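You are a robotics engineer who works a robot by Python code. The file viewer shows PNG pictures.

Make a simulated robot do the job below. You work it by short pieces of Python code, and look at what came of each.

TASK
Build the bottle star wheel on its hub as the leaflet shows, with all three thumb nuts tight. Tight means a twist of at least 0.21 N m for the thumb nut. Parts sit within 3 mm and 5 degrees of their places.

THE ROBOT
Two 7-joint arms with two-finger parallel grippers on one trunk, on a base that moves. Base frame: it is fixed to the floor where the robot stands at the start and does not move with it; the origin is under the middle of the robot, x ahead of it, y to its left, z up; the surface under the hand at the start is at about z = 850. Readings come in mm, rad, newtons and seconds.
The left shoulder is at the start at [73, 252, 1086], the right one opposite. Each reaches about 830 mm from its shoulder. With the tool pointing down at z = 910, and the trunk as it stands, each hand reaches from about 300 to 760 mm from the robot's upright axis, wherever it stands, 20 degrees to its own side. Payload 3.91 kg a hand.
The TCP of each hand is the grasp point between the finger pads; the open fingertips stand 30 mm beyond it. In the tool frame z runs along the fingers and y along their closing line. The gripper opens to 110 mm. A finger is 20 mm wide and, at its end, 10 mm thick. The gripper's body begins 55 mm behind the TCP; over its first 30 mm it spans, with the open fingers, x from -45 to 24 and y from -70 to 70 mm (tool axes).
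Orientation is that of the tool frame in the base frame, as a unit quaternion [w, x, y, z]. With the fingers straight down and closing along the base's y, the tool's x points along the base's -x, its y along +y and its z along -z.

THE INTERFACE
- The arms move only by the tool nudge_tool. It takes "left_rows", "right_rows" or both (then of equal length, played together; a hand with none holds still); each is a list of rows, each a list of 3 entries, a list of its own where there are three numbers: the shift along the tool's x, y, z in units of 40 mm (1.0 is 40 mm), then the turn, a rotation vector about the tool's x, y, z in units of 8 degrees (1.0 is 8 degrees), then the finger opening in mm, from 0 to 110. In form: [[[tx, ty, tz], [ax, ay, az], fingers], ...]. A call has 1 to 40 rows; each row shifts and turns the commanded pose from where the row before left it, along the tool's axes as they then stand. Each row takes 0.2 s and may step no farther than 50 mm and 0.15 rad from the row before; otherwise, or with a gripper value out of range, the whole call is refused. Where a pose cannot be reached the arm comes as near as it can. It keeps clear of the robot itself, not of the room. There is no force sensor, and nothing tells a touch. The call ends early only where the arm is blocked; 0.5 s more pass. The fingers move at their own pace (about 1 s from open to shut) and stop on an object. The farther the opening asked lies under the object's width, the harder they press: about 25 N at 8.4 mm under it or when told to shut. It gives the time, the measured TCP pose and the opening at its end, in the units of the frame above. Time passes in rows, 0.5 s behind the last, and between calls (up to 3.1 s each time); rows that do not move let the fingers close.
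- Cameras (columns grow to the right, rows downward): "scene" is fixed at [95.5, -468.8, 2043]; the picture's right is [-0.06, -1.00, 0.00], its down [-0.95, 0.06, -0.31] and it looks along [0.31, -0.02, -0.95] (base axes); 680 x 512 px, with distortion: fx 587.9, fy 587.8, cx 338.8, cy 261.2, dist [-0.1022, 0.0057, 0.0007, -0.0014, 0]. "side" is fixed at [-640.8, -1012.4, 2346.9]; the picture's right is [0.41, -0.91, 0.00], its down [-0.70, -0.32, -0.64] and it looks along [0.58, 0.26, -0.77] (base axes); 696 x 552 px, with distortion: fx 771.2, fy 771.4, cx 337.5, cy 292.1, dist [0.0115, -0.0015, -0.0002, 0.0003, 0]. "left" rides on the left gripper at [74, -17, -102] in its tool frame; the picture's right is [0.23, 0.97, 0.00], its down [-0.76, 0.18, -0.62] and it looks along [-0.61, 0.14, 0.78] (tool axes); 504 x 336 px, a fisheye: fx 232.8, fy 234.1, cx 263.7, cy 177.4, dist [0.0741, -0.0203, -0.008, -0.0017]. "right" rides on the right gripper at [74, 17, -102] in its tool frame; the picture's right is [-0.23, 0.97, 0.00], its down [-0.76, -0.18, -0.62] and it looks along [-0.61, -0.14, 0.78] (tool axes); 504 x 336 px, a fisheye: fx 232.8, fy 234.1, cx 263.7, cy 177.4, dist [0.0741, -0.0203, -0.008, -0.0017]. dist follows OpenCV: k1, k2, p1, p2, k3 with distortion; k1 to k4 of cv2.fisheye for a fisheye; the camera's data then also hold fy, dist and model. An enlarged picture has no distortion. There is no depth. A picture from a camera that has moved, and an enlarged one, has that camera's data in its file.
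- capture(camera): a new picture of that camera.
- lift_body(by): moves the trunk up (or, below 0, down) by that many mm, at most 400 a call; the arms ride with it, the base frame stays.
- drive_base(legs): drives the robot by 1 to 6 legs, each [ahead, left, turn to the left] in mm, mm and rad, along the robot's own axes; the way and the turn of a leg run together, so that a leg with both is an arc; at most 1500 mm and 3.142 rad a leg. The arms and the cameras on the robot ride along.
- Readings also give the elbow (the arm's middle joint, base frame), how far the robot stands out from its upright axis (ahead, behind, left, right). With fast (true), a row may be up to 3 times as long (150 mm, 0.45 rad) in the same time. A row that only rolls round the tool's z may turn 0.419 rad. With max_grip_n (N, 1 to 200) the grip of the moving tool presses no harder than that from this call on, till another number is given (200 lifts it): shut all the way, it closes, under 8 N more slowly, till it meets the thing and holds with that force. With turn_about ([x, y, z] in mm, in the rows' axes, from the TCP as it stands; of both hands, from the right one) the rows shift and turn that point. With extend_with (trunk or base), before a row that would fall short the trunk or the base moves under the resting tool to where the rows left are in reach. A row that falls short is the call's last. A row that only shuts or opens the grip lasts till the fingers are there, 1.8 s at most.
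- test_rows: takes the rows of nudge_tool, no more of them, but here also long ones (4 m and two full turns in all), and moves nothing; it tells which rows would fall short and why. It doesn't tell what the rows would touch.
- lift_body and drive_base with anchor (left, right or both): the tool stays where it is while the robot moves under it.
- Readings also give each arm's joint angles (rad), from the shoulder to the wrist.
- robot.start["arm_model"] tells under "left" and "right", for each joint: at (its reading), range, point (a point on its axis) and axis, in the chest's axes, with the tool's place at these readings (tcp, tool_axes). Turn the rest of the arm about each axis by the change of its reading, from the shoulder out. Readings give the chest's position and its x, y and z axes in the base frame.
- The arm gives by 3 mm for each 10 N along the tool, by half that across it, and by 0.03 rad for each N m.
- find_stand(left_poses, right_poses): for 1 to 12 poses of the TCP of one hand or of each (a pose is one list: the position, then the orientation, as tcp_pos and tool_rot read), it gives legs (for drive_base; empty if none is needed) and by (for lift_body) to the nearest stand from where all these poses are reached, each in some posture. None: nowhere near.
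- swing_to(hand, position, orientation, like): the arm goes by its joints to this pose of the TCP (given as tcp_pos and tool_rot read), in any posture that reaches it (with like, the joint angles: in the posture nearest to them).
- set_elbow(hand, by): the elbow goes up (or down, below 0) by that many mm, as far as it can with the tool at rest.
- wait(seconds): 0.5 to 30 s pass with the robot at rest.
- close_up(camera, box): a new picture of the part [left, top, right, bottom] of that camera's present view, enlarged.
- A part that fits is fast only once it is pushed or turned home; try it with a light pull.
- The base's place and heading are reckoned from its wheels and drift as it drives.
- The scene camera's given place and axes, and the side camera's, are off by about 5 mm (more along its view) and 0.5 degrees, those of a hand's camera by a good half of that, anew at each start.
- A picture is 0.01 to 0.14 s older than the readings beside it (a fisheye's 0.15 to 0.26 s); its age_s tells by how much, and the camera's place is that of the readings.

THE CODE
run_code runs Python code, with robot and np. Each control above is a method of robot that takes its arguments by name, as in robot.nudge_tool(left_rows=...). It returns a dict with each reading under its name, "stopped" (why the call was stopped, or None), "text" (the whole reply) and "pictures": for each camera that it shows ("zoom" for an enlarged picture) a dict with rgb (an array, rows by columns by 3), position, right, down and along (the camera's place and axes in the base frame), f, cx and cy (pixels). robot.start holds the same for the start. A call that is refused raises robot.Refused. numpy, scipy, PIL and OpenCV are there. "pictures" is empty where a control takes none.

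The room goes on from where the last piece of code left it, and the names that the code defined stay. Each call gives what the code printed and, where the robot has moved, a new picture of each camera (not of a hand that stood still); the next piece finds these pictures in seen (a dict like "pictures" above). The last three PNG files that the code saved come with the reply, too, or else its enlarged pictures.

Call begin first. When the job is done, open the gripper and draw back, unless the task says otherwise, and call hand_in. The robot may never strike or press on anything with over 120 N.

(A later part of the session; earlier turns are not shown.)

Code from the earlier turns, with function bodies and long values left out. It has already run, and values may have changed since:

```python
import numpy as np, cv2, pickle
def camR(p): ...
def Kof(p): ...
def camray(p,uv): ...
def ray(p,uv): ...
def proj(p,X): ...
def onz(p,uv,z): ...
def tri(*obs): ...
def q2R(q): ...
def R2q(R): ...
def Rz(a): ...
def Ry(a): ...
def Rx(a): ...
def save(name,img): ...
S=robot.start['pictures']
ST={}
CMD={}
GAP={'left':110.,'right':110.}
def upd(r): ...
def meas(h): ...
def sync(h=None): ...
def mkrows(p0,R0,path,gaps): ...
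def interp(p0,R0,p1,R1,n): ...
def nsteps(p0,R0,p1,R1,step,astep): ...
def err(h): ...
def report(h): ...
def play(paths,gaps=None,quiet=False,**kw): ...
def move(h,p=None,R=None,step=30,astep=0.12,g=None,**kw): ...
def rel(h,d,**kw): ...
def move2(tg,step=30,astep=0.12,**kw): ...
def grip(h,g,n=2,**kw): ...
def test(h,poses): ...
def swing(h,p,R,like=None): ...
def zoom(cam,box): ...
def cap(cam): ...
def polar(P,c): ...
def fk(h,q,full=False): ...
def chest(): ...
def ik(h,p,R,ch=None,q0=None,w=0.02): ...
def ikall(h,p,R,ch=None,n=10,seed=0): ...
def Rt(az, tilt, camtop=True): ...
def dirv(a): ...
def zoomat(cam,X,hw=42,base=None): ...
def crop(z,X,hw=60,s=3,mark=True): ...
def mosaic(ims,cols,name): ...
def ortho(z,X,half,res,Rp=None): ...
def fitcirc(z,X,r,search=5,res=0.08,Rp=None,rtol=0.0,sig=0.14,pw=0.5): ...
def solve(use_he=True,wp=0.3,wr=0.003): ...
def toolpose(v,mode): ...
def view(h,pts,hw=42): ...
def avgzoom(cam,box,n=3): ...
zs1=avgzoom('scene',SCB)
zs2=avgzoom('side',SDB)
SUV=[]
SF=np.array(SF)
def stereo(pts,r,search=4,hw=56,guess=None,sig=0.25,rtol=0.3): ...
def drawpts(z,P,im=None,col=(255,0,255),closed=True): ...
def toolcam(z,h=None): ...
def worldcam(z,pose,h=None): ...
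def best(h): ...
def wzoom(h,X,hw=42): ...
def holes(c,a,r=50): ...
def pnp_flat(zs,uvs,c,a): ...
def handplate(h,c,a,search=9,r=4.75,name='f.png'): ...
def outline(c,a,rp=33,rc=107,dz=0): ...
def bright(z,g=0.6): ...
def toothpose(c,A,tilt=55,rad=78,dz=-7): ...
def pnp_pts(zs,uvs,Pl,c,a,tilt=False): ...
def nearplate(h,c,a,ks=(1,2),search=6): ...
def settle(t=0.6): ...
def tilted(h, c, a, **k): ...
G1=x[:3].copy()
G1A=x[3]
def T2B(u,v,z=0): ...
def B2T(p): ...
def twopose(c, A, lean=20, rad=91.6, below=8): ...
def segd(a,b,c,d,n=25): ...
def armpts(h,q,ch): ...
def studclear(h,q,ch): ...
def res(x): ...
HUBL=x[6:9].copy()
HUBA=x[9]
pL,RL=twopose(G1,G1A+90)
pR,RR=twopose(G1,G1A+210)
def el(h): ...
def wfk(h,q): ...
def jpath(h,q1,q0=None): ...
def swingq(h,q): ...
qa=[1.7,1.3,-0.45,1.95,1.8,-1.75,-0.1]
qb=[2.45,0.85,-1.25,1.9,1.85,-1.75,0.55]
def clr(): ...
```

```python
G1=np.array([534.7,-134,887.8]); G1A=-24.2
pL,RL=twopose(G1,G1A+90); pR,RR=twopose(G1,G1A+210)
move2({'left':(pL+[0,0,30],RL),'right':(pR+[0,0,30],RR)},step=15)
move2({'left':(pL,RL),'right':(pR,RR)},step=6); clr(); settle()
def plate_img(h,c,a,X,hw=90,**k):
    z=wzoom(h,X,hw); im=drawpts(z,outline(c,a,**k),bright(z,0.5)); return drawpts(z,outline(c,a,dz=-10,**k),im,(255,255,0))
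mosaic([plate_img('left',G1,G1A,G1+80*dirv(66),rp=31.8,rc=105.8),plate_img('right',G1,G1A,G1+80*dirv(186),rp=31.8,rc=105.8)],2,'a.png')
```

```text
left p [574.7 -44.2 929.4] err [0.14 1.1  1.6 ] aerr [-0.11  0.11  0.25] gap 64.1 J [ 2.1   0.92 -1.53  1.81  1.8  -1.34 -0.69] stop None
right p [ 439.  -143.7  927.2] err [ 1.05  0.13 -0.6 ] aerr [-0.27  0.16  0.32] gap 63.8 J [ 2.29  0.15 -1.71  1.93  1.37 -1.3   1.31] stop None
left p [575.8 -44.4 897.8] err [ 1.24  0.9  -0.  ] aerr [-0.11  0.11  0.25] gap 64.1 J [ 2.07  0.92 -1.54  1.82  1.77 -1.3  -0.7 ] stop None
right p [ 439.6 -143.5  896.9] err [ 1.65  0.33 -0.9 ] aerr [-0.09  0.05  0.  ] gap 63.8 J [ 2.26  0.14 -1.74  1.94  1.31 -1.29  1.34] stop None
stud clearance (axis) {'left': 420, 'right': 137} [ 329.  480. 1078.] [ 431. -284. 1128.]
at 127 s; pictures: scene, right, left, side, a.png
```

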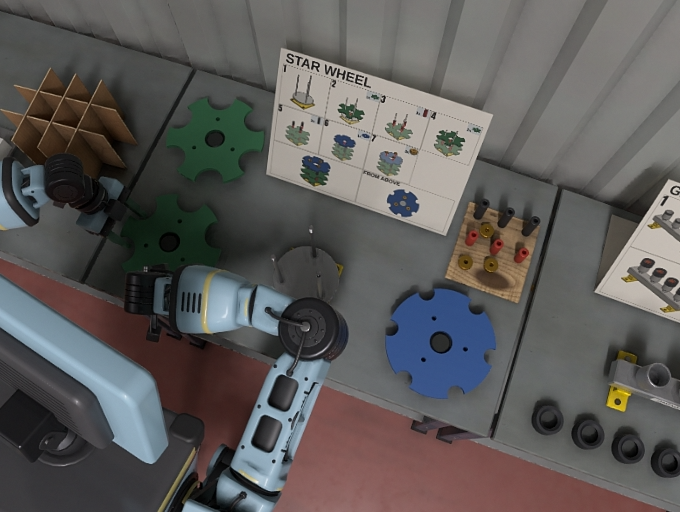

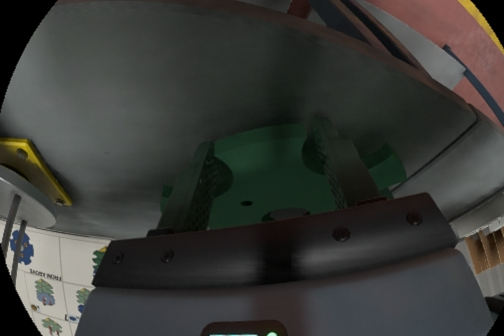

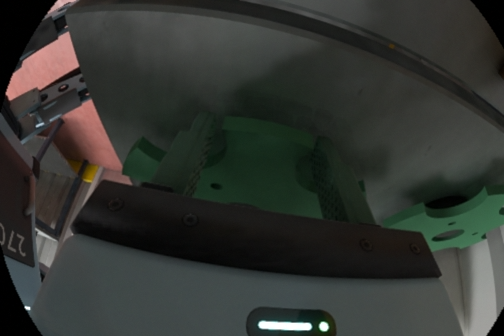

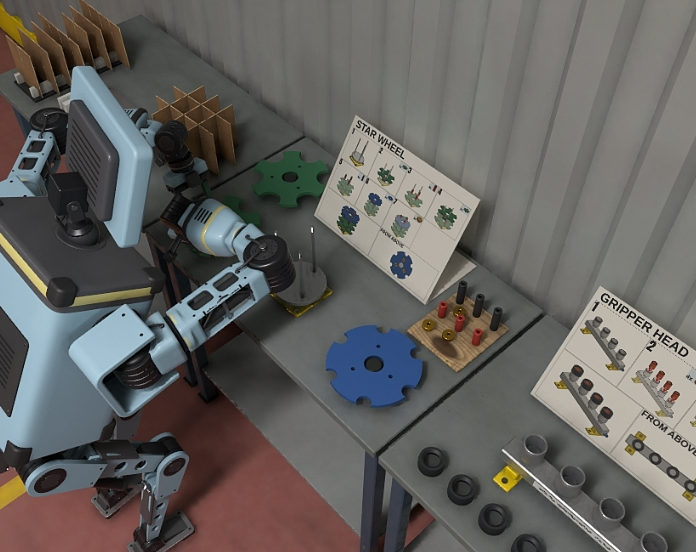

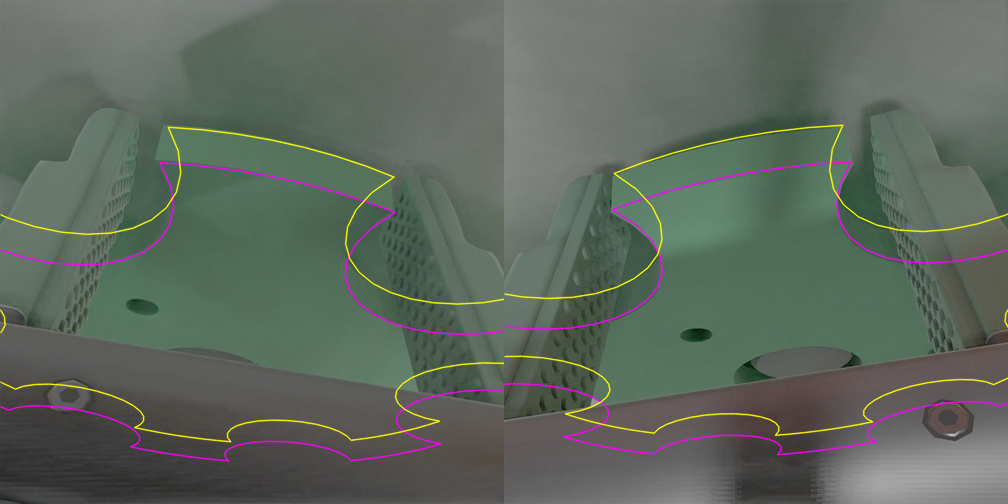

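```python
B=['left','right']
grip(B,52,quiet=True); grip(B,0,n=3); settle()
def rel2(d,**k): return move2({h:(CMD[h][0]+np.array(d,float),CMD[h][1]) for h in B},**k)
def shots(): return [bright(zoom(h,[170,70,370,270]),0.5) for h in B]
a=shots()
rel2([0,0,20],step=4); settle(2); b=shots()
mosaic(a+b,2,'a.png')
```

```text
left p [575.4 -44.3 898. ] err [0.84 1.   0.2 ] aerr [-0.13  0.1   0.15] gap 48.6 J [ 2.07  0.92 -1.54  1.82  1.77 -1.3  -0.7 ] stop None
right p [ 439.5 -143.5  897. ] err [ 1.55  0.33 -0.8 ] aerr [-0.16 -0.06 -0.24] gap 48.0 J [ 2.26  0.14 -1.74  1.94  1.31 -1.29  1.34] stop None
left p [575.2 -45.7 917.5] err [ 0.64 -0.4  -0.3 ] aerr [-0.1   0.25  0.13] gap 48.5 J [ 2.09  0.92 -1.52  1.81  1.8  -1.34 -0.69] stop None
right p [ 438.9 -142.5  917.7] err [ 0.95  1.33 -0.1 ] aerr [-0.1   0.17  0.  ] gap 48.0 J [ 2.29  0.15 -1.7   1.93  1.36 -1.32  1.32] stop None
at 133 s; pictures: scene, right, left, side, a.png
```

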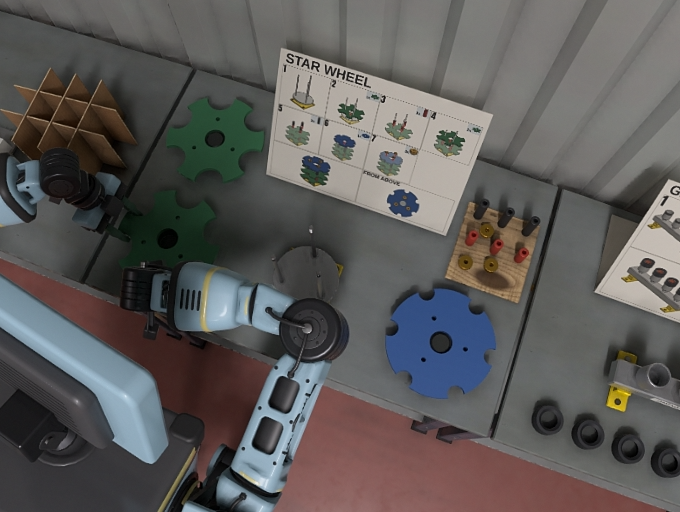

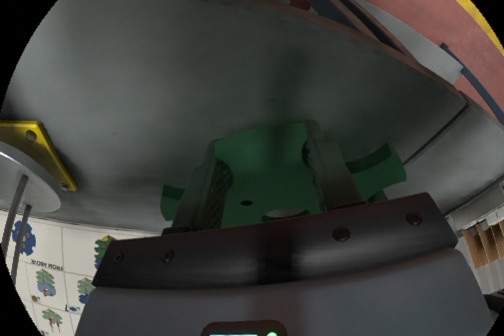

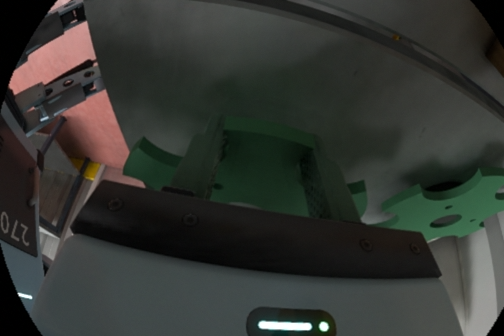

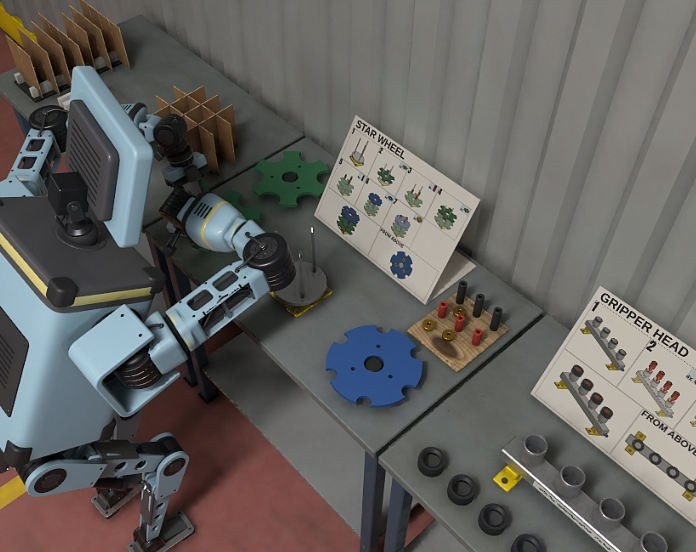

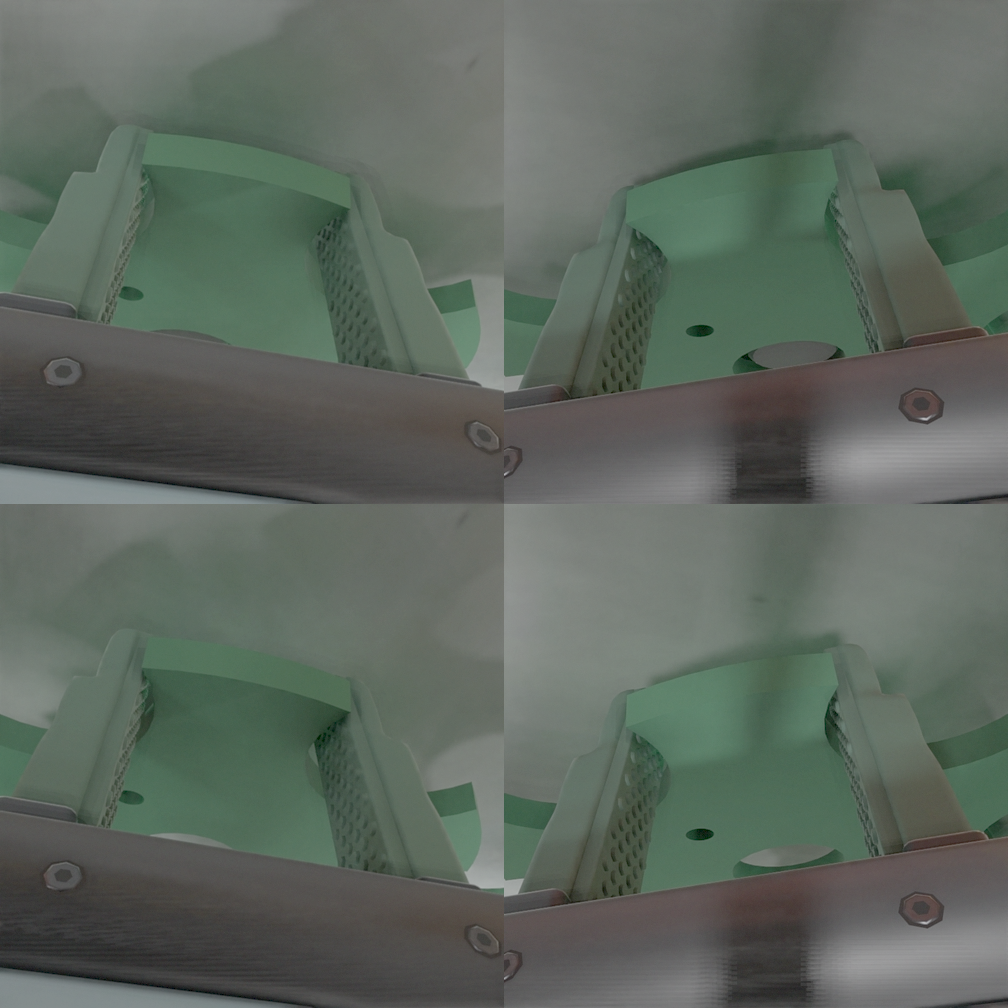

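```python
PL=[G1+[0,0,20],Rz(G1A)]
def attach(hs):
    global ATT
    ATT={h:(PL[1].T@(CMD[h][0]-PL[0]),PL[1].T@CMD[h][1]) for h in hs}
def pmove(c=None,R=None,step=20,astep=0.05,**k):
    c=PL[0] if c is None else np.array(c,float); R=PL[1] if R is None else R
    path=interp(PL[0],PL[1],c,R,nsteps(PL[0],PL[1],c,R,step,astep))
    r=play({h:[(p+Q@a,Q@b) for p,Q in path] for h,(a,b) in ATT.items()},**k); PL[0],PL[1]=c,R; return r
def ptest(cs):
    rows={h+'_rows':mkrows(*CMD[h],[(c+R@a,R@b) for c,R in cs],[GAP[h]]*len(cs)) for h,(a,b) in ATT.items()}
    print(robot.test_rows(**rows)['text'])
attach(B)
up=PL[0]*[1,1,0]+[0,0,1088]; ov=HUBL*[1,1,0]+[0,0,1088]
ptest([(up,PL[1]),(ov,Rz(HUBA)),(ov-[0,0,195],Rz(HUBA))])
pmove(up,step=15); clr()
pmove((up+ov)/2,step=15); clr()
pmove(ov,Rz(HUBA),step=15); clr(); settle()
save('a.png',zoom('scene',[245,195,375,293])['rgb'])
```

```text
every row is in reach
left p [ 573.7  -44.6 1101.1] err [-0.86  0.7   3.1 ] aerr [-0.1  -0.15  0.19] gap 48.7 J [ 2.42  0.82 -1.41  1.64  2.04 -1.65 -0.65] stop None
right p [ 437.5 -142.  1099.1] err [-0.45  1.83  1.1 ] aerr [ 0.32 -0.17 -0.27] gap 48.0 J [ 2.55  0.15 -1.44  1.76  1.72 -1.52  1.14] stop None
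stud clearance (axis) {'left': 475, 'right': 234} [ 341.  458. 1166.] [ 404. -293. 1234.]
left p [ 526.  -187.1 1097.4] err [-1.37 -0.4  -0.6 ] aerr [-0.1   0.36 -0.25] gap 48.2 J [ 2.4   0.46 -1.42  1.5   1.99 -1.55 -0.45] stop None
right p [ 390.  -284.8 1096.1] err [-0.76  0.42 -1.9 ] aerr [ 0.07  0.17 -0.32] gap 48.1 J [ 2.5   0.59 -1.39  2.03  1.75 -1.58  0.97] stop None
stud clearance (axis) {'left': 349, 'right': 243} [ 400.  355. 1179.] [ 373. -433. 1201.]
left p [ 478.1 -330.  1097.4] err [-1.4  -2.21 -0.6 ] aerr [ 0.05  0.48 -0.26] gap 48.2 J [ 2.42  0.03 -1.46  1.11  1.96 -1.5  -0.43] stop None
right p [ 343.  -429.1 1096.6] err [-0.64 -1.75 -1.4 ] aerr [-0.13  0.03 -0.2 ] gap 48.0 J [ 2.46  1.01 -1.36  2.07  1.79 -1.62  0.59] stop None
stud clearance (axis) {'left': 254, 'right': 255} [ 419.  214. 1195.] [ 287. -535. 1164.]
at 141 s; pictures: scene, right, left, side, a.png
```

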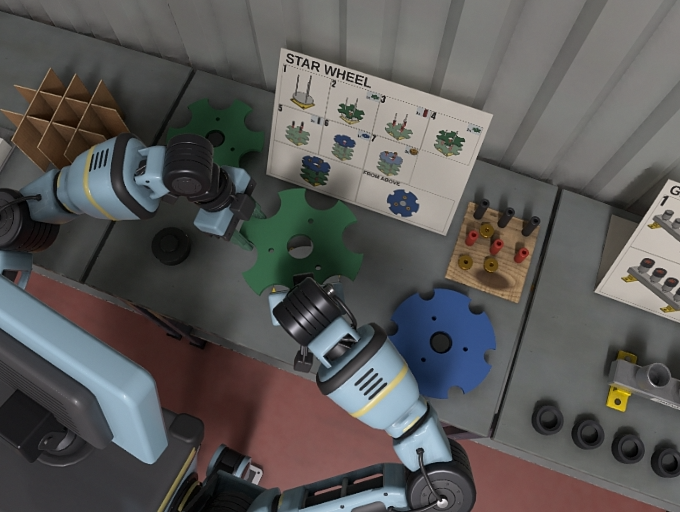

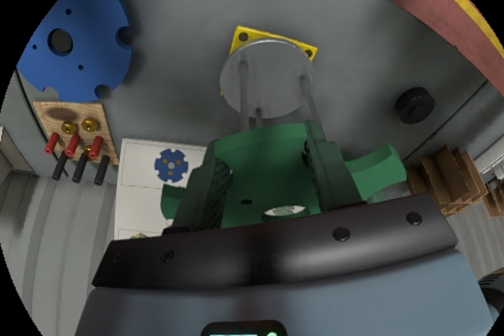

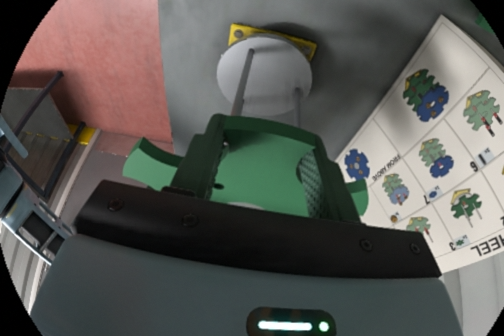

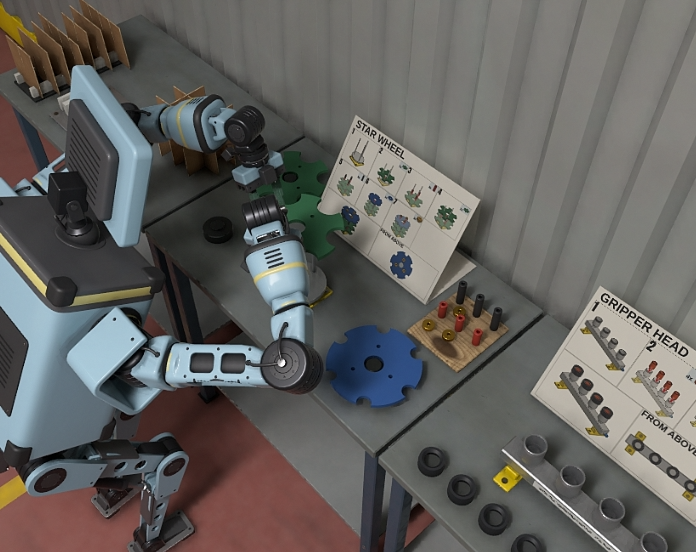

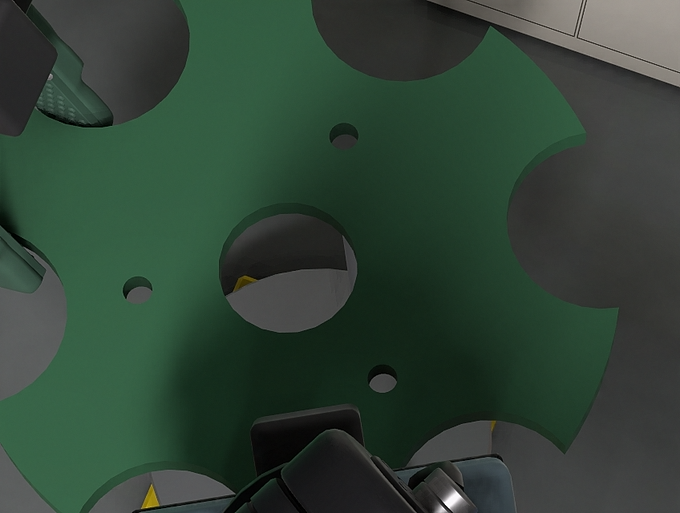

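```python
SFC=SF.mean(0); SFA=np.mean(polar(SF,SFC)[:,1]-[0,120,-120]); print(SFC,SFA)
def scene_plate(c,a,search=5,ks=(0,1,2),name='f.png'):
    za=avgzoom('scene',[250,205,363,290],2); P=holes(c,a)
    fs=[fitcirc(za,P[k],4.75,search=search,res=0.12,sig=0.25,rtol=0.2) for k in ks]
    x,e=pnp_pts([za]*len(ks),[f['uv'] for f in fs],[50*dirv(120*k) for k in ks],c,a)
    if name: mosaic([f['vis'] for f in fs],3,name)
    return x,e,za,fs
pmove(ov-[0,0,16],step=4); settle()
off=SFC-HUBL
x,e,za,fs=scene_plate(PL[0]+off,SFA,search=6); print(x,e,'rel',x[:3]-SFC,x[3]-SFA)
zb=zoom('side',[255,185,371,277])
im=drawpts(zb,outline(x[:3],x[3],rp=31.8,rc=105.8),bright(zb))
for X in holes(x[:3],x[3]): im=drawpts(zb,[X+4.75*dirv(t) for t in range(0,360,30)],im)
save('a.png',im)
```

```text
[ 440.48 -421.84 1058.06] -23.880998068466308
left p [ 478.6 -328.8 1080.5] err [-0.9  -1.01 -1.5 ] aerr [-0.    0.32 -0.33] gap 48.2 J [ 2.4   0.04 -1.46  1.15  1.94 -1.48 -0.42] stop None
right p [ 342.2 -427.4 1081.2] err [-1.44 -0.05 -0.8 ] aerr [-0.11  0.05 -0.32] gap 48.0 J [ 2.43  1.02 -1.37  2.1   1.76 -1.6   0.6 ] stop None
[ 439.84 -421.06 1071.15  -24.18] 0.09743804626413066 rel [-0.64  0.78 13.09] -0.2973954010420421
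at 143 s; pictures: scene, right, left, side, f.png, a.png
```

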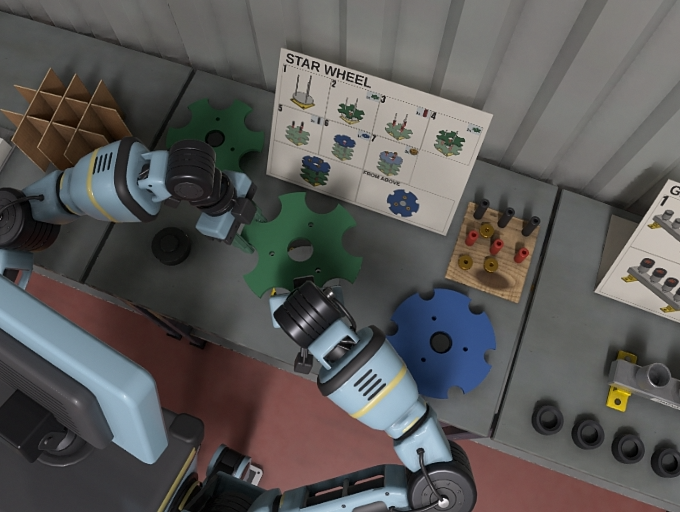

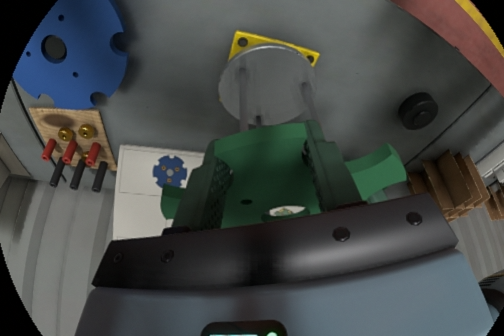

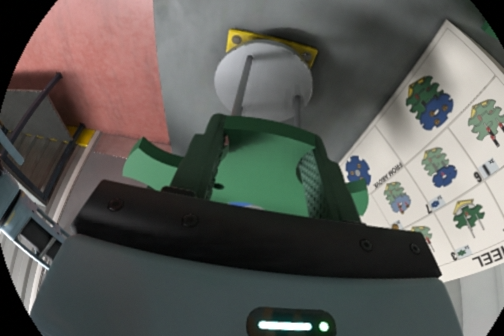

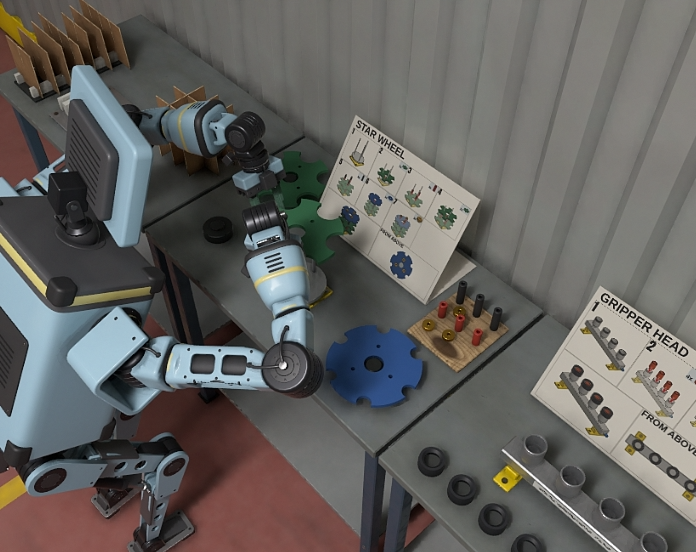

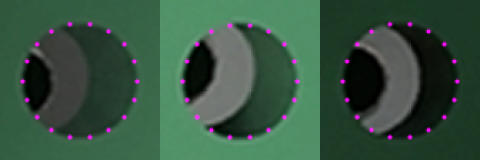

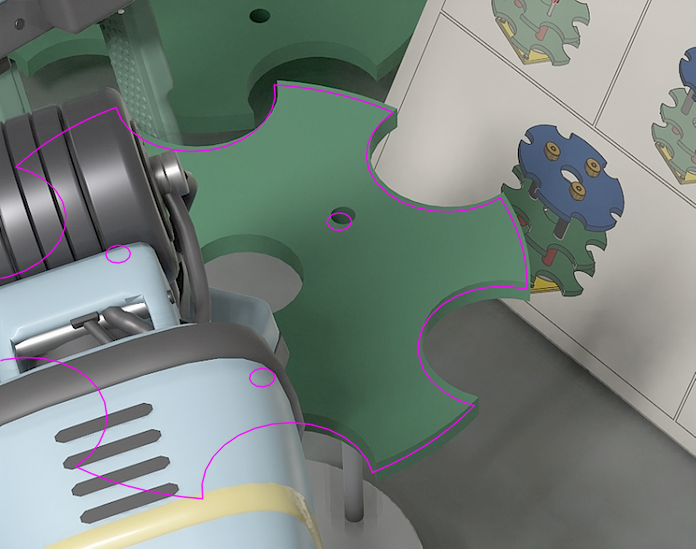

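```python
def plate_vs_studs(c,a,search=4):
    x,e,za,fs=scene_plate(c,a,search=search,name=None)
    zb=avgzoom('side',[255,185,371,277],2)
    X0=onz(za,fs[0]['uv'],c[2]); f2=fitcirc(zb,X0,4.75,search=search+2,res=0.12,sig=0.25,rtol=0.2)
    X,e2=tri((za,fs[0]['uv']),(zb,f2['uv']))
    P=np.array([onz(za,f['uv'],X[2]) for f in fs]); Q=np.array([onz(zs1,u[0],SFC[2]) for u in SUV])
    d=P-Q; cc=P.mean(0); da=np.mean(polar(P,cc)[:,1]-polar(Q,Q.mean(0))[:,1])
    mosaic([f['vis'] for f in fs]+[f2['vis']],4,'f.png')
    print('height',round(X[2]-SFC[2],2),'e',e2[0].round(2),'offsets',d[:,:2].ravel(),'mean',d.mean(0)[:2],'yaw',round(da,2))
    return cc,d.mean(0),da
cc,d,da=plate_vs_studs(np.array([441,-421,1076.]),-24.1)
```

```text
height 17.11 e 1.17 offsets [-1.55 -0.61 -0.88 -0.38 -1.03 -0.2 ] mean [-1.15 -0.4 ] yaw -0.27
at 143 s; pictures: f.png
```

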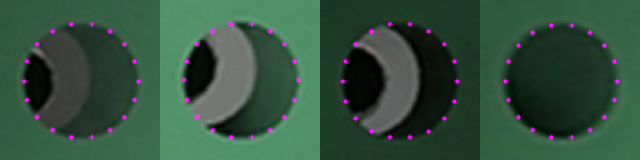

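```python
pmove(PL[0]-d*[1,1,0]-[0,0,4.5],Rz(-da)@PL[1],step=2); settle()
cc,d,da=plate_vs_studs(cc-d*[1,1,0]-[0,0,4.5],SFA,search=3)
```

```text
left p [ 479.5 -328.1 1076.9] err [-0.72 -0.89 -0.6 ] aerr [ 0.04  0.39 -0.1 ] gap 48.2 J [ 2.39  0.05 -1.47  1.16  1.93 -1.47 -0.41] stop None
right p [ 344.3 -428.5 1076.8] err [-0.55 -1.08 -0.7 ] aerr [-0.07 -0.08 -0.12] gap 48.0 J [ 2.42  1.02 -1.38  2.1   1.76 -1.59  0.59] stop None
height 13.06 e 1.17 offsets [ 0.24  0.09  0.29 -0.15  0.76 -0.22] mean [ 0.43 -0.09] yaw 0.2
at 144 s; pictures: scene, right, left, side, f.png
```

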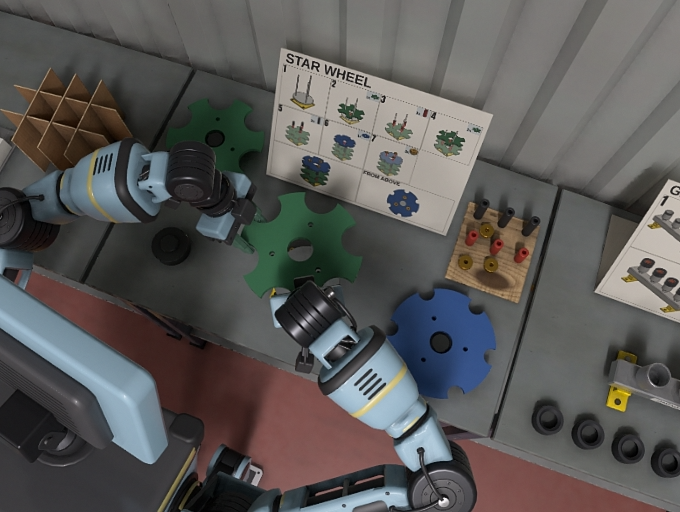

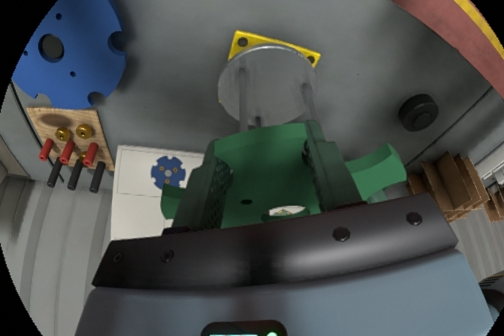

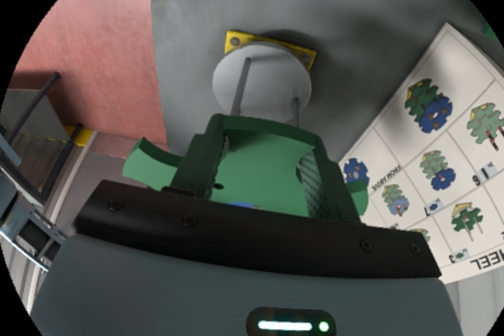

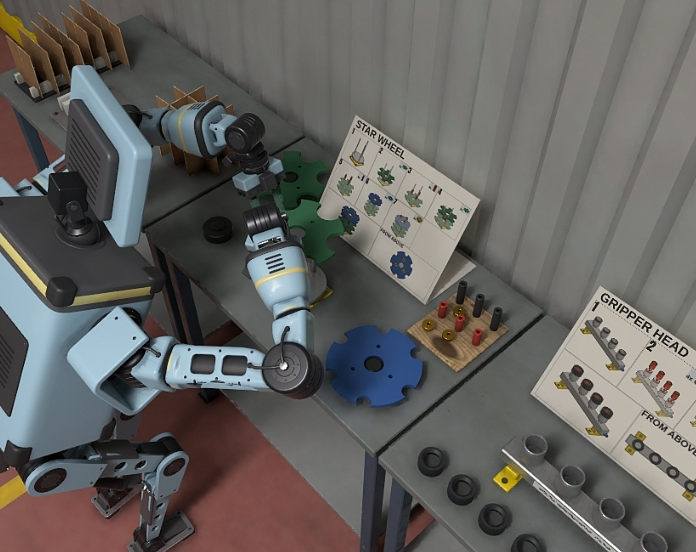

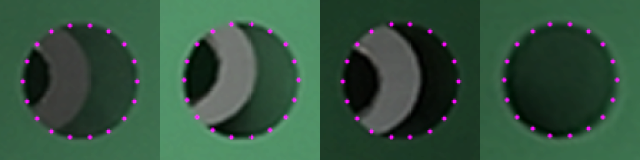

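```python
pmove(PL[0]-d*[.6,.6,0]-[0,0,9],Rz(-da*.5)@PL[1],step=1.5); settle()
cc,d,da=plate_vs_studs(cc-[0,0,9],SFA,search=3)
```

```text
left p [ 478.5 -327.4 1066.5] err [-1.62 -0.17 -2.  ] aerr [0.01 0.24 0.03] gap 48.2 J [ 2.37  0.06 -1.47  1.19  1.92 -1.45 -0.39] stop None
right p [ 343.5 -427.  1067. ] err [-1.07  0.19 -1.5 ] aerr [-0.19 -0.09 -0.04] gap 48.0 J [ 2.4   1.03 -1.38  2.12  1.74 -1.57  0.6 ] stop None
height 3.49 e 1.16 offsets [-0.94  0.4  -0.78  0.22 -0.32  0.14] mean [-0.68  0.25] yaw 0.17
at 147 s; pictures: scene, right, left, side, f.png
```

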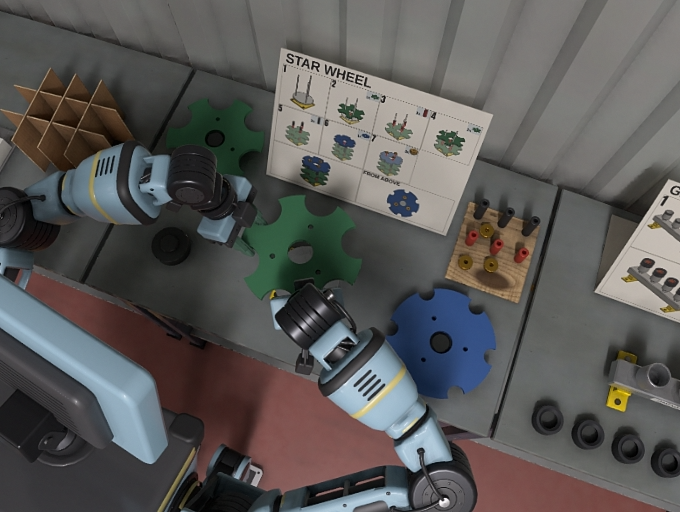

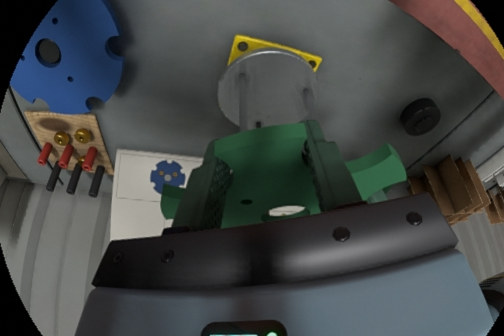

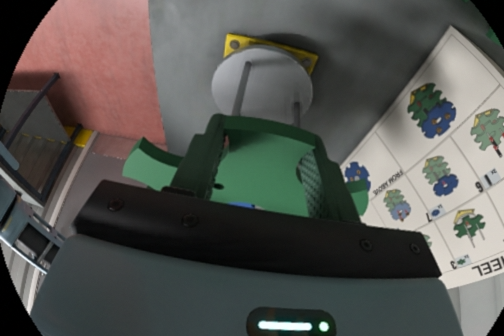

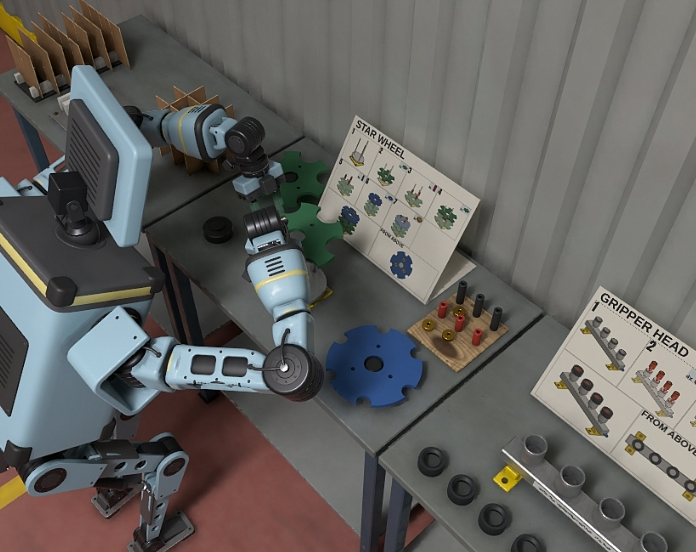

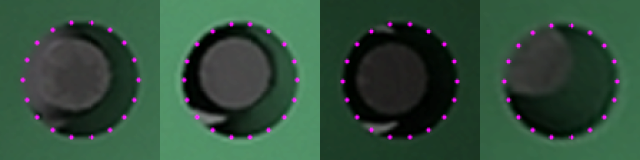

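```python
for a,b in [((357,246),(1140-696,337)),((160,400),(936-696,370)),((398,487),(1071-696,490))]:
    print(tri((zs1,a),(zs2,b)))
def lower(total,chunk=25,step=5,lim=4):
    done=0
    while done<total-1e-6:
        dz=min(chunk,total-done); pmove(PL[0]-[0,0,dz],step=step,quiet=True); done+=dz
        es={h:err(h)[0] for h in ATT}; print(round(PL[0][2],1),es,[ST[h+'_finger_gap'] for h in ATT])
        if max(e[2] for e in es.values())>lim: print('resistance'); return False
    return True
pmove(PL[0]+[0.4,-0.1,-10],step=2.5,quiet=True)
lower(100); settle(); clr()
mosaic(shots(),2,'a.png')
```

```text
(array([ 486.67, -441.89,  895.14]), array([1.17, 1.17]))
(array([ 435.16, -372.81,  896.04]), array([0.97, 0.97]))
(array([ 400.3 , -451.73,  895.82]), array([1.09, 1.09]))
1023.5 {'left': array([-0.92, -0.27, -2.5 ]), 'right': array([-0.57,  0.99, -0.8 ])} [48.4, 48.0]
998.5 {'left': array([-1.02, -0.77, -0.7 ]), 'right': array([ 0.23,  0.49, -1.  ])} [48.4, 48.0]
973.5 {'left': array([-1.32, -0.07,  0.5 ]), 'right': array([-0.77,  0.29, -0.7 ])} [48.4, 48.0]
948.5 {'left': array([-1.82, -1.07, -1.7 ]), 'right': array([-0.87,  0.29, -1.4 ])} [48.4, 48.0]
stud clearance (axis) {'left': 149, 'right': 148} [ 439.  236. 1120.] [ 281. -554. 1104.]
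at 154 s; pictures: scene, right, left, side, a.png
```

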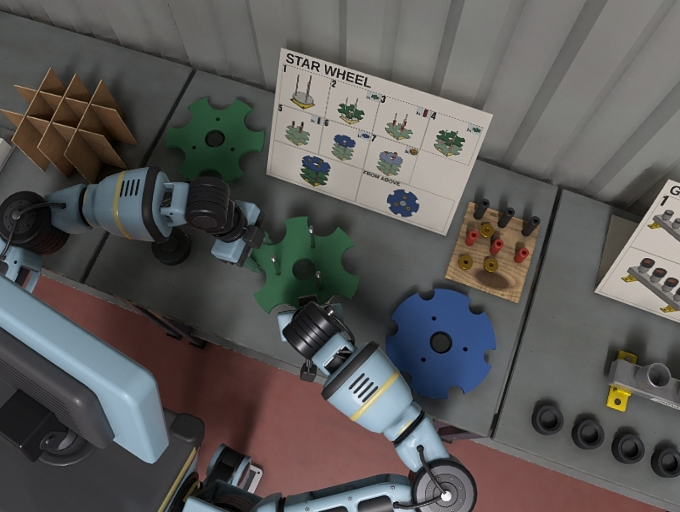

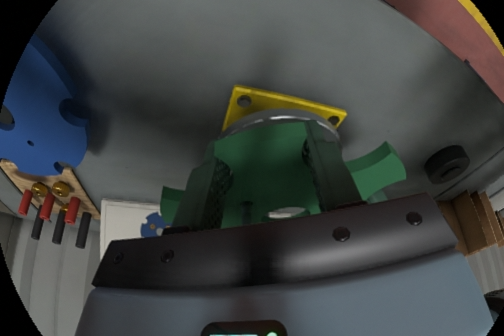

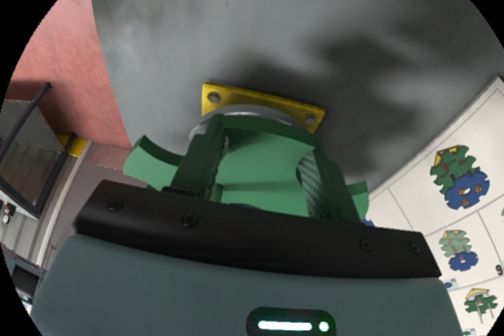

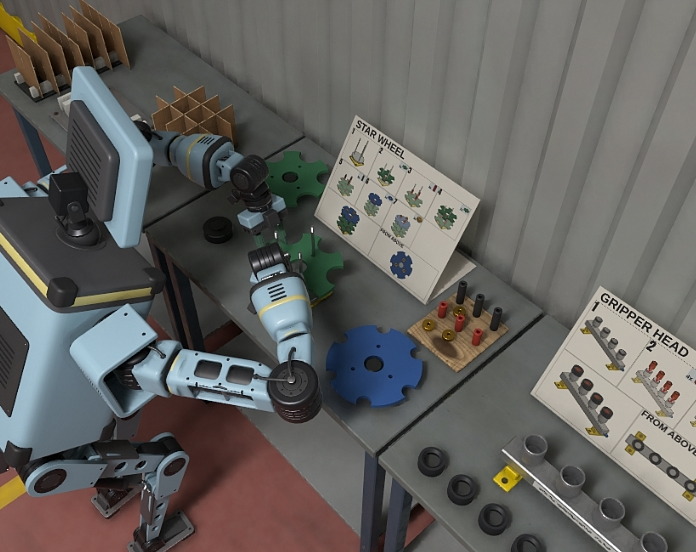

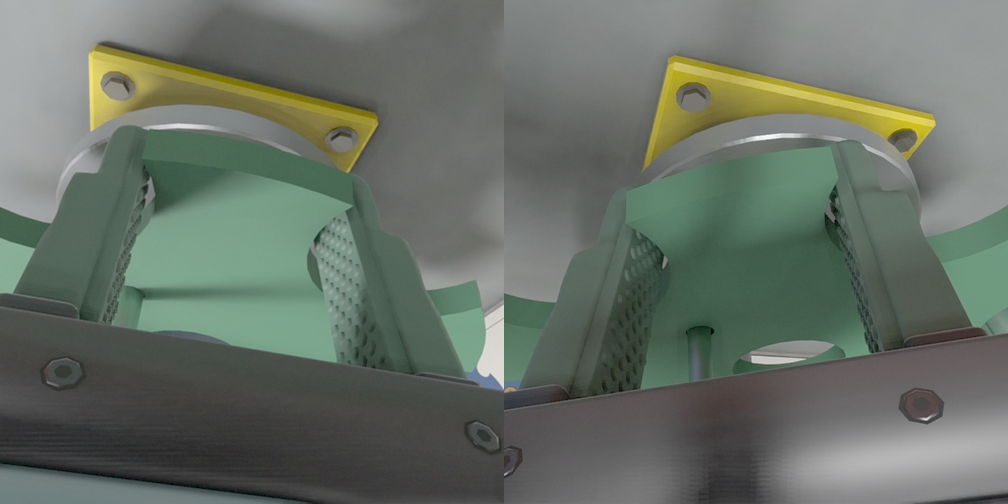

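```python
lower(40,chunk=20,step=4); lower(8,chunk=4,step=1.5); settle(); report('left'); report('right')
a=shots(); mosaic(a,2,'a.png')
```

```text
928.5 {'left': array([-1.12,  0.13, -1.7 ]), 'right': array([ 0.73, -0.11,  0.1 ])} [48.4, 48.0]
908.5 {'left': array([-1.42, -1.27, -0.6 ]), 'right': array([ 0.03, -1.21, -1.  ])} [48.4, 48.0]
904.5 {'left': array([-1.12, -0.97, -1.3 ]), 'right': array([-0.17, -0.91, -1.4 ])} [48.4, 48.0]
900.5 {'left': array([-0.82, -0.37, -0.  ]), 'right': array([ 0.53,  0.79, -1.  ])} [48.4, 48.0]
left p [ 479.7 -327.7  910.5] err [-0.82 -0.37 -0.  ] aerr [-0.01  0.2  -0.22] gap 48.3 J [ 2.14  0.1  -1.61  1.32  1.74 -1.22 -0.37] stop None
right p [ 345.5 -426.4  909.4] err [ 0.53  0.89 -1.1 ] aerr [-0.06 -0.31 -0.02] gap 48.0 J [ 2.1   1.1  -1.56  2.26  1.36 -1.29  0.65] stop None
at 159 s; pictures: scene, right, left, side, a.png
```

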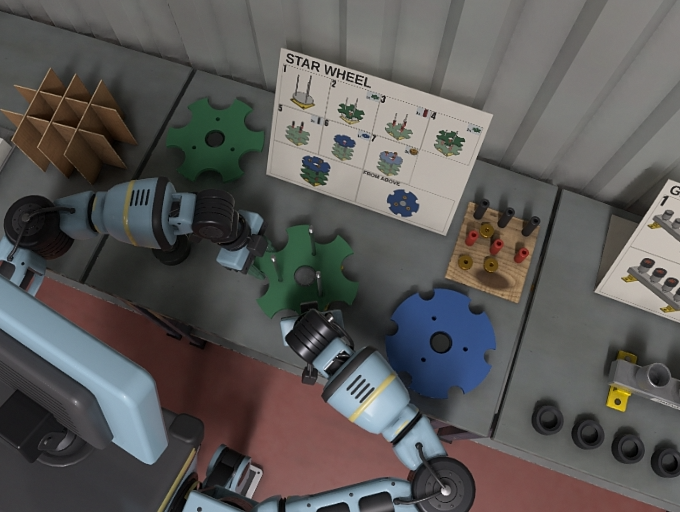

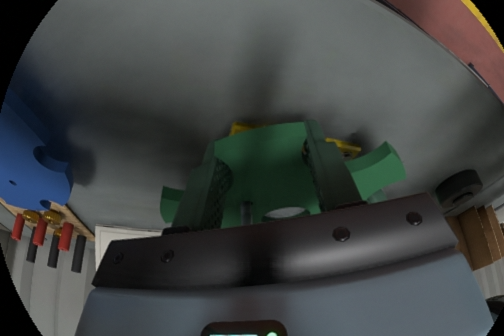

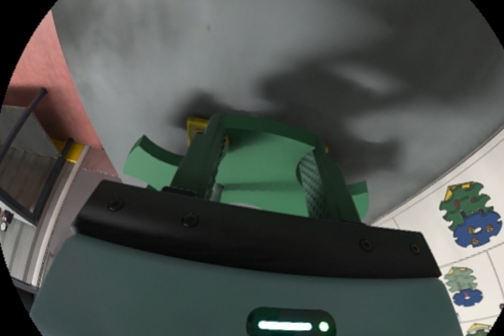

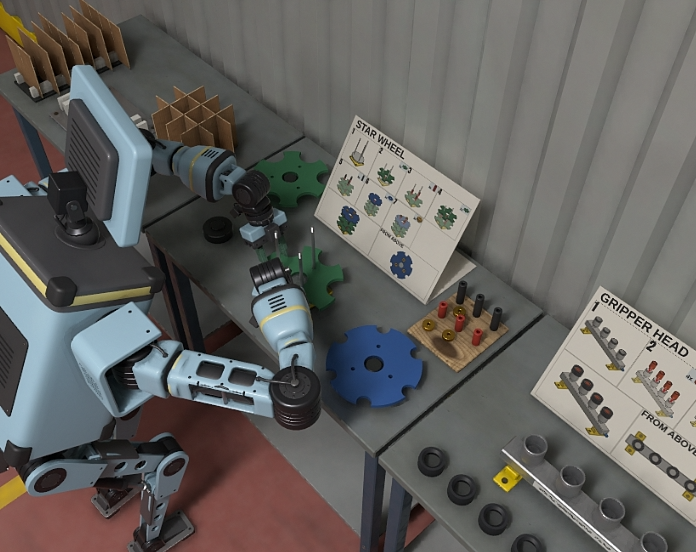

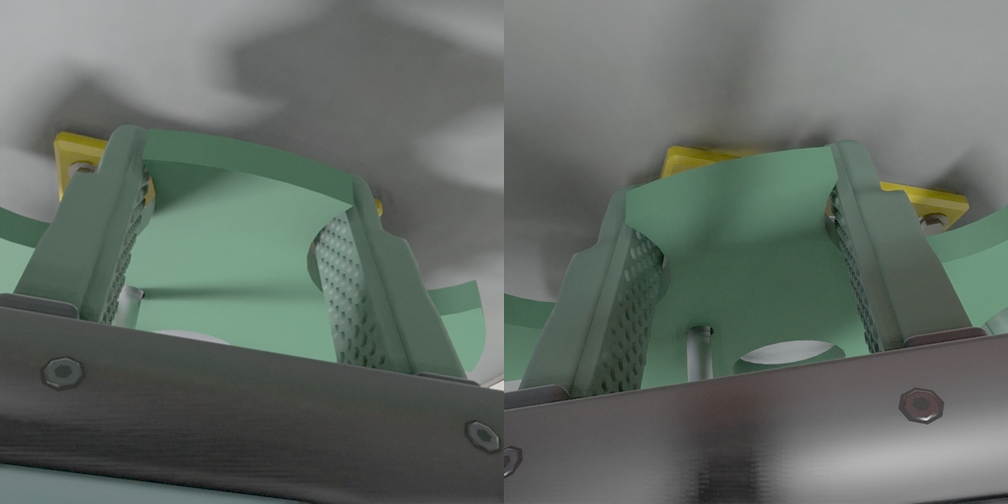

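```python
grip(B,64,n=4); settle()
move2({h:(CMD[h][0]-CMD[h][1][:,2]*50,CMD[h][1]) for h in B},step=10,quiet=True)
move2({h:(CMD[h][0]-CMD[h][1][:,2]*200,CMD[h][1]) for h in B},step=25); clr()
move2({'left':(T2B(560,100,1120),CMD['left'][1]),'right':(T2B(450,-420,1130),CMD['right'][1])}); settle()
za=avgzoom('scene',[250,230,363,315],2); zb=avgzoom('side',[245,235,361,327],2)
C0=SFC*[1,1,0]+[0,0,905.7]
f1=fitcirc(za,C0,22.7,search=4,res=0.25,sig=0.3,rtol=0.4); f2=fitcirc(zb,C0,22.7,search=4,res=0.25,sig=0.3,rtol=0.4)
print(tri((za,f1['uv']),(zb,f2['uv'])))
mosaic([za['rgb'],zb['rgb'],f1['vis'],f2['vis']],2,'a.png')
```

```text
left p [ 482.  -325.1  910. ] err [ 1.48  2.23 -0.5 ] aerr [-0.01  0.2  -0.22] gap 64.1 J [ 2.13  0.11 -1.61  1.32  1.74 -1.22 -0.38] stop None
right p [ 345.4 -426.5  909.4] err [ 0.43  0.79 -1.1 ] aerr [-0.06 -0.31 -0.02] gap 64.3 J [ 2.1   1.1  -1.56  2.26  1.36 -1.29  0.65] stop None
left p [ 515.4 -245.4 1143.4] err [ 0.65  3.57 -2.03] aerr [-0.04  0.07 -0.04] gap 64.1 J [ 2.46  0.25 -1.39  1.24  2.   -1.61 -0.46] stop None
right p [ 256.4 -439.9 1143.6] err [-3.6  -3.07 -1.82] aerr [-0.08 -0.31  0.09] gap 64.3 J [ 2.55  1.18 -1.22  2.18  1.99 -1.77  0.59] stop None
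stud clearance (axis) {'left': 342, 'right': 341} [ 411.  286. 1204.] [ 235. -570. 1161.]
left p [ 552.7 -133.3 1116.6] err [-0.03  1.19 -3.4 ] aerr [-0.31  0.03 -0.11] gap 64.1 J [ 2.44  0.59 -1.42  1.51  2.03 -1.61 -0.53] stop None
right p [ 241.4 -566.4 1128.8] err [-0.84 -0.52 -1.2 ] aerr [ 0.05 -0.3   0.  ] gap 64.3 J [ 2.52  1.38 -1.3   1.95  1.88 -1.8   0.13] stop None
(array([ 442.53, -421.5 ,  901.88]), array([0.92, 0.92]))
at 167 s; pictures: scene, right, left, side, a.png
```

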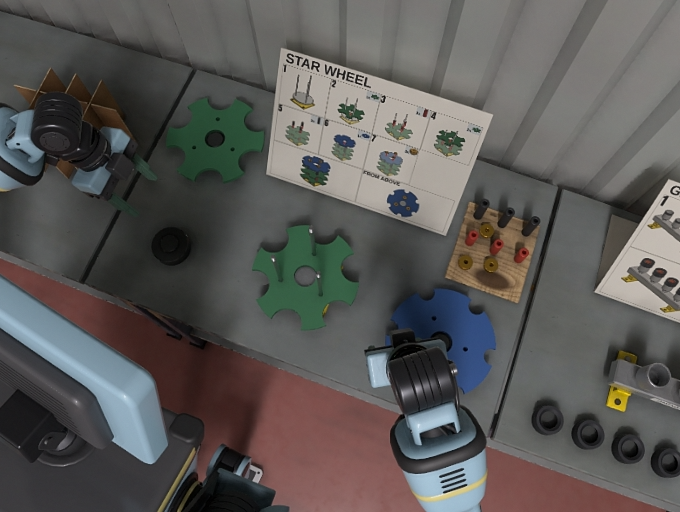

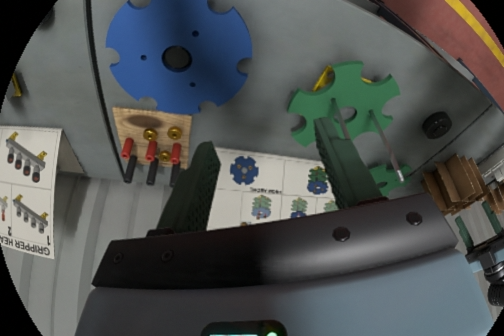

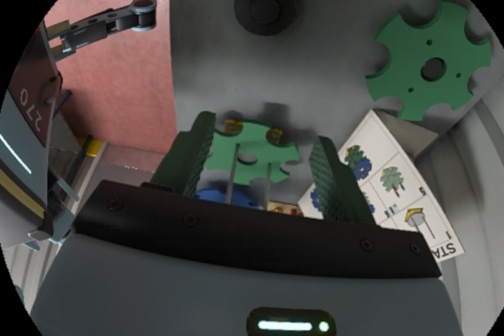

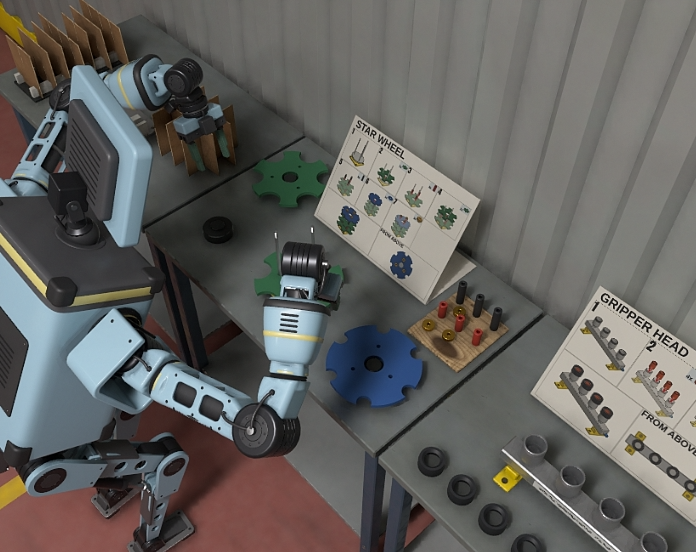

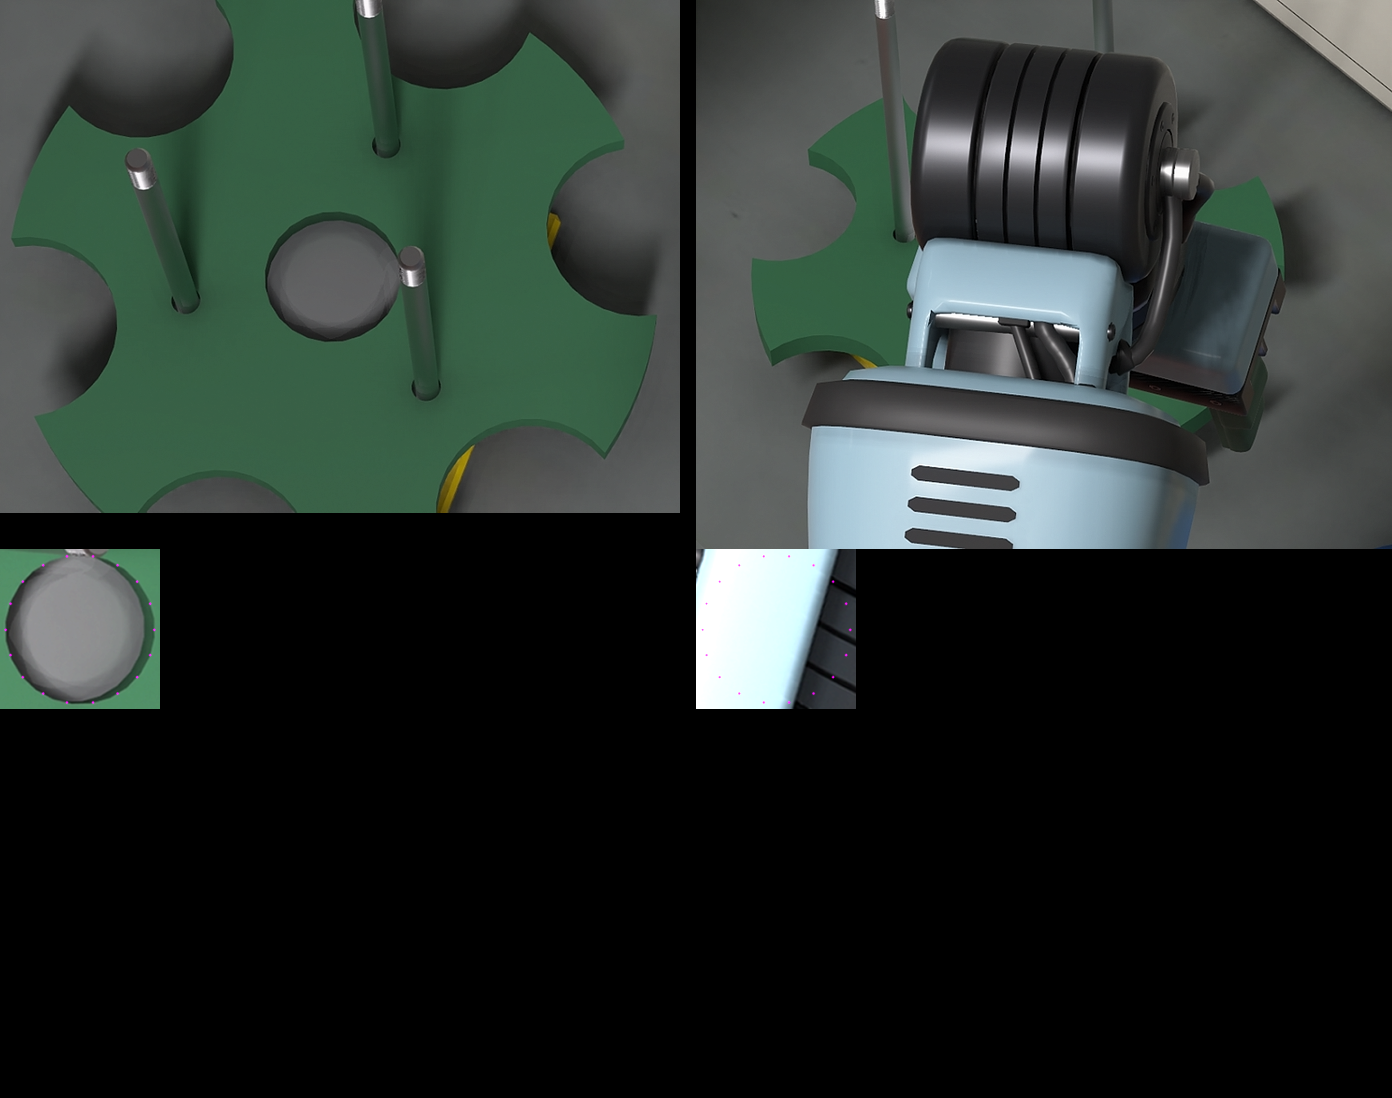

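```python
move('left',T2B(543,230,1060),quiet=True); settle()
PK=np.array([534.5,-134,880])
za=zoomat('scene',PK,28,S['scene']); zb=zoomat('side',PK,28,S['side']); zl=wzoom('left',PK,42); zr=wzoom('right',PK,25)
mosaic([bright(z,0.4) for z in (za,zb,zl,zr)],2,'a.png')
```

```text
at 169 s; pictures: scene, left, side, a.png
```

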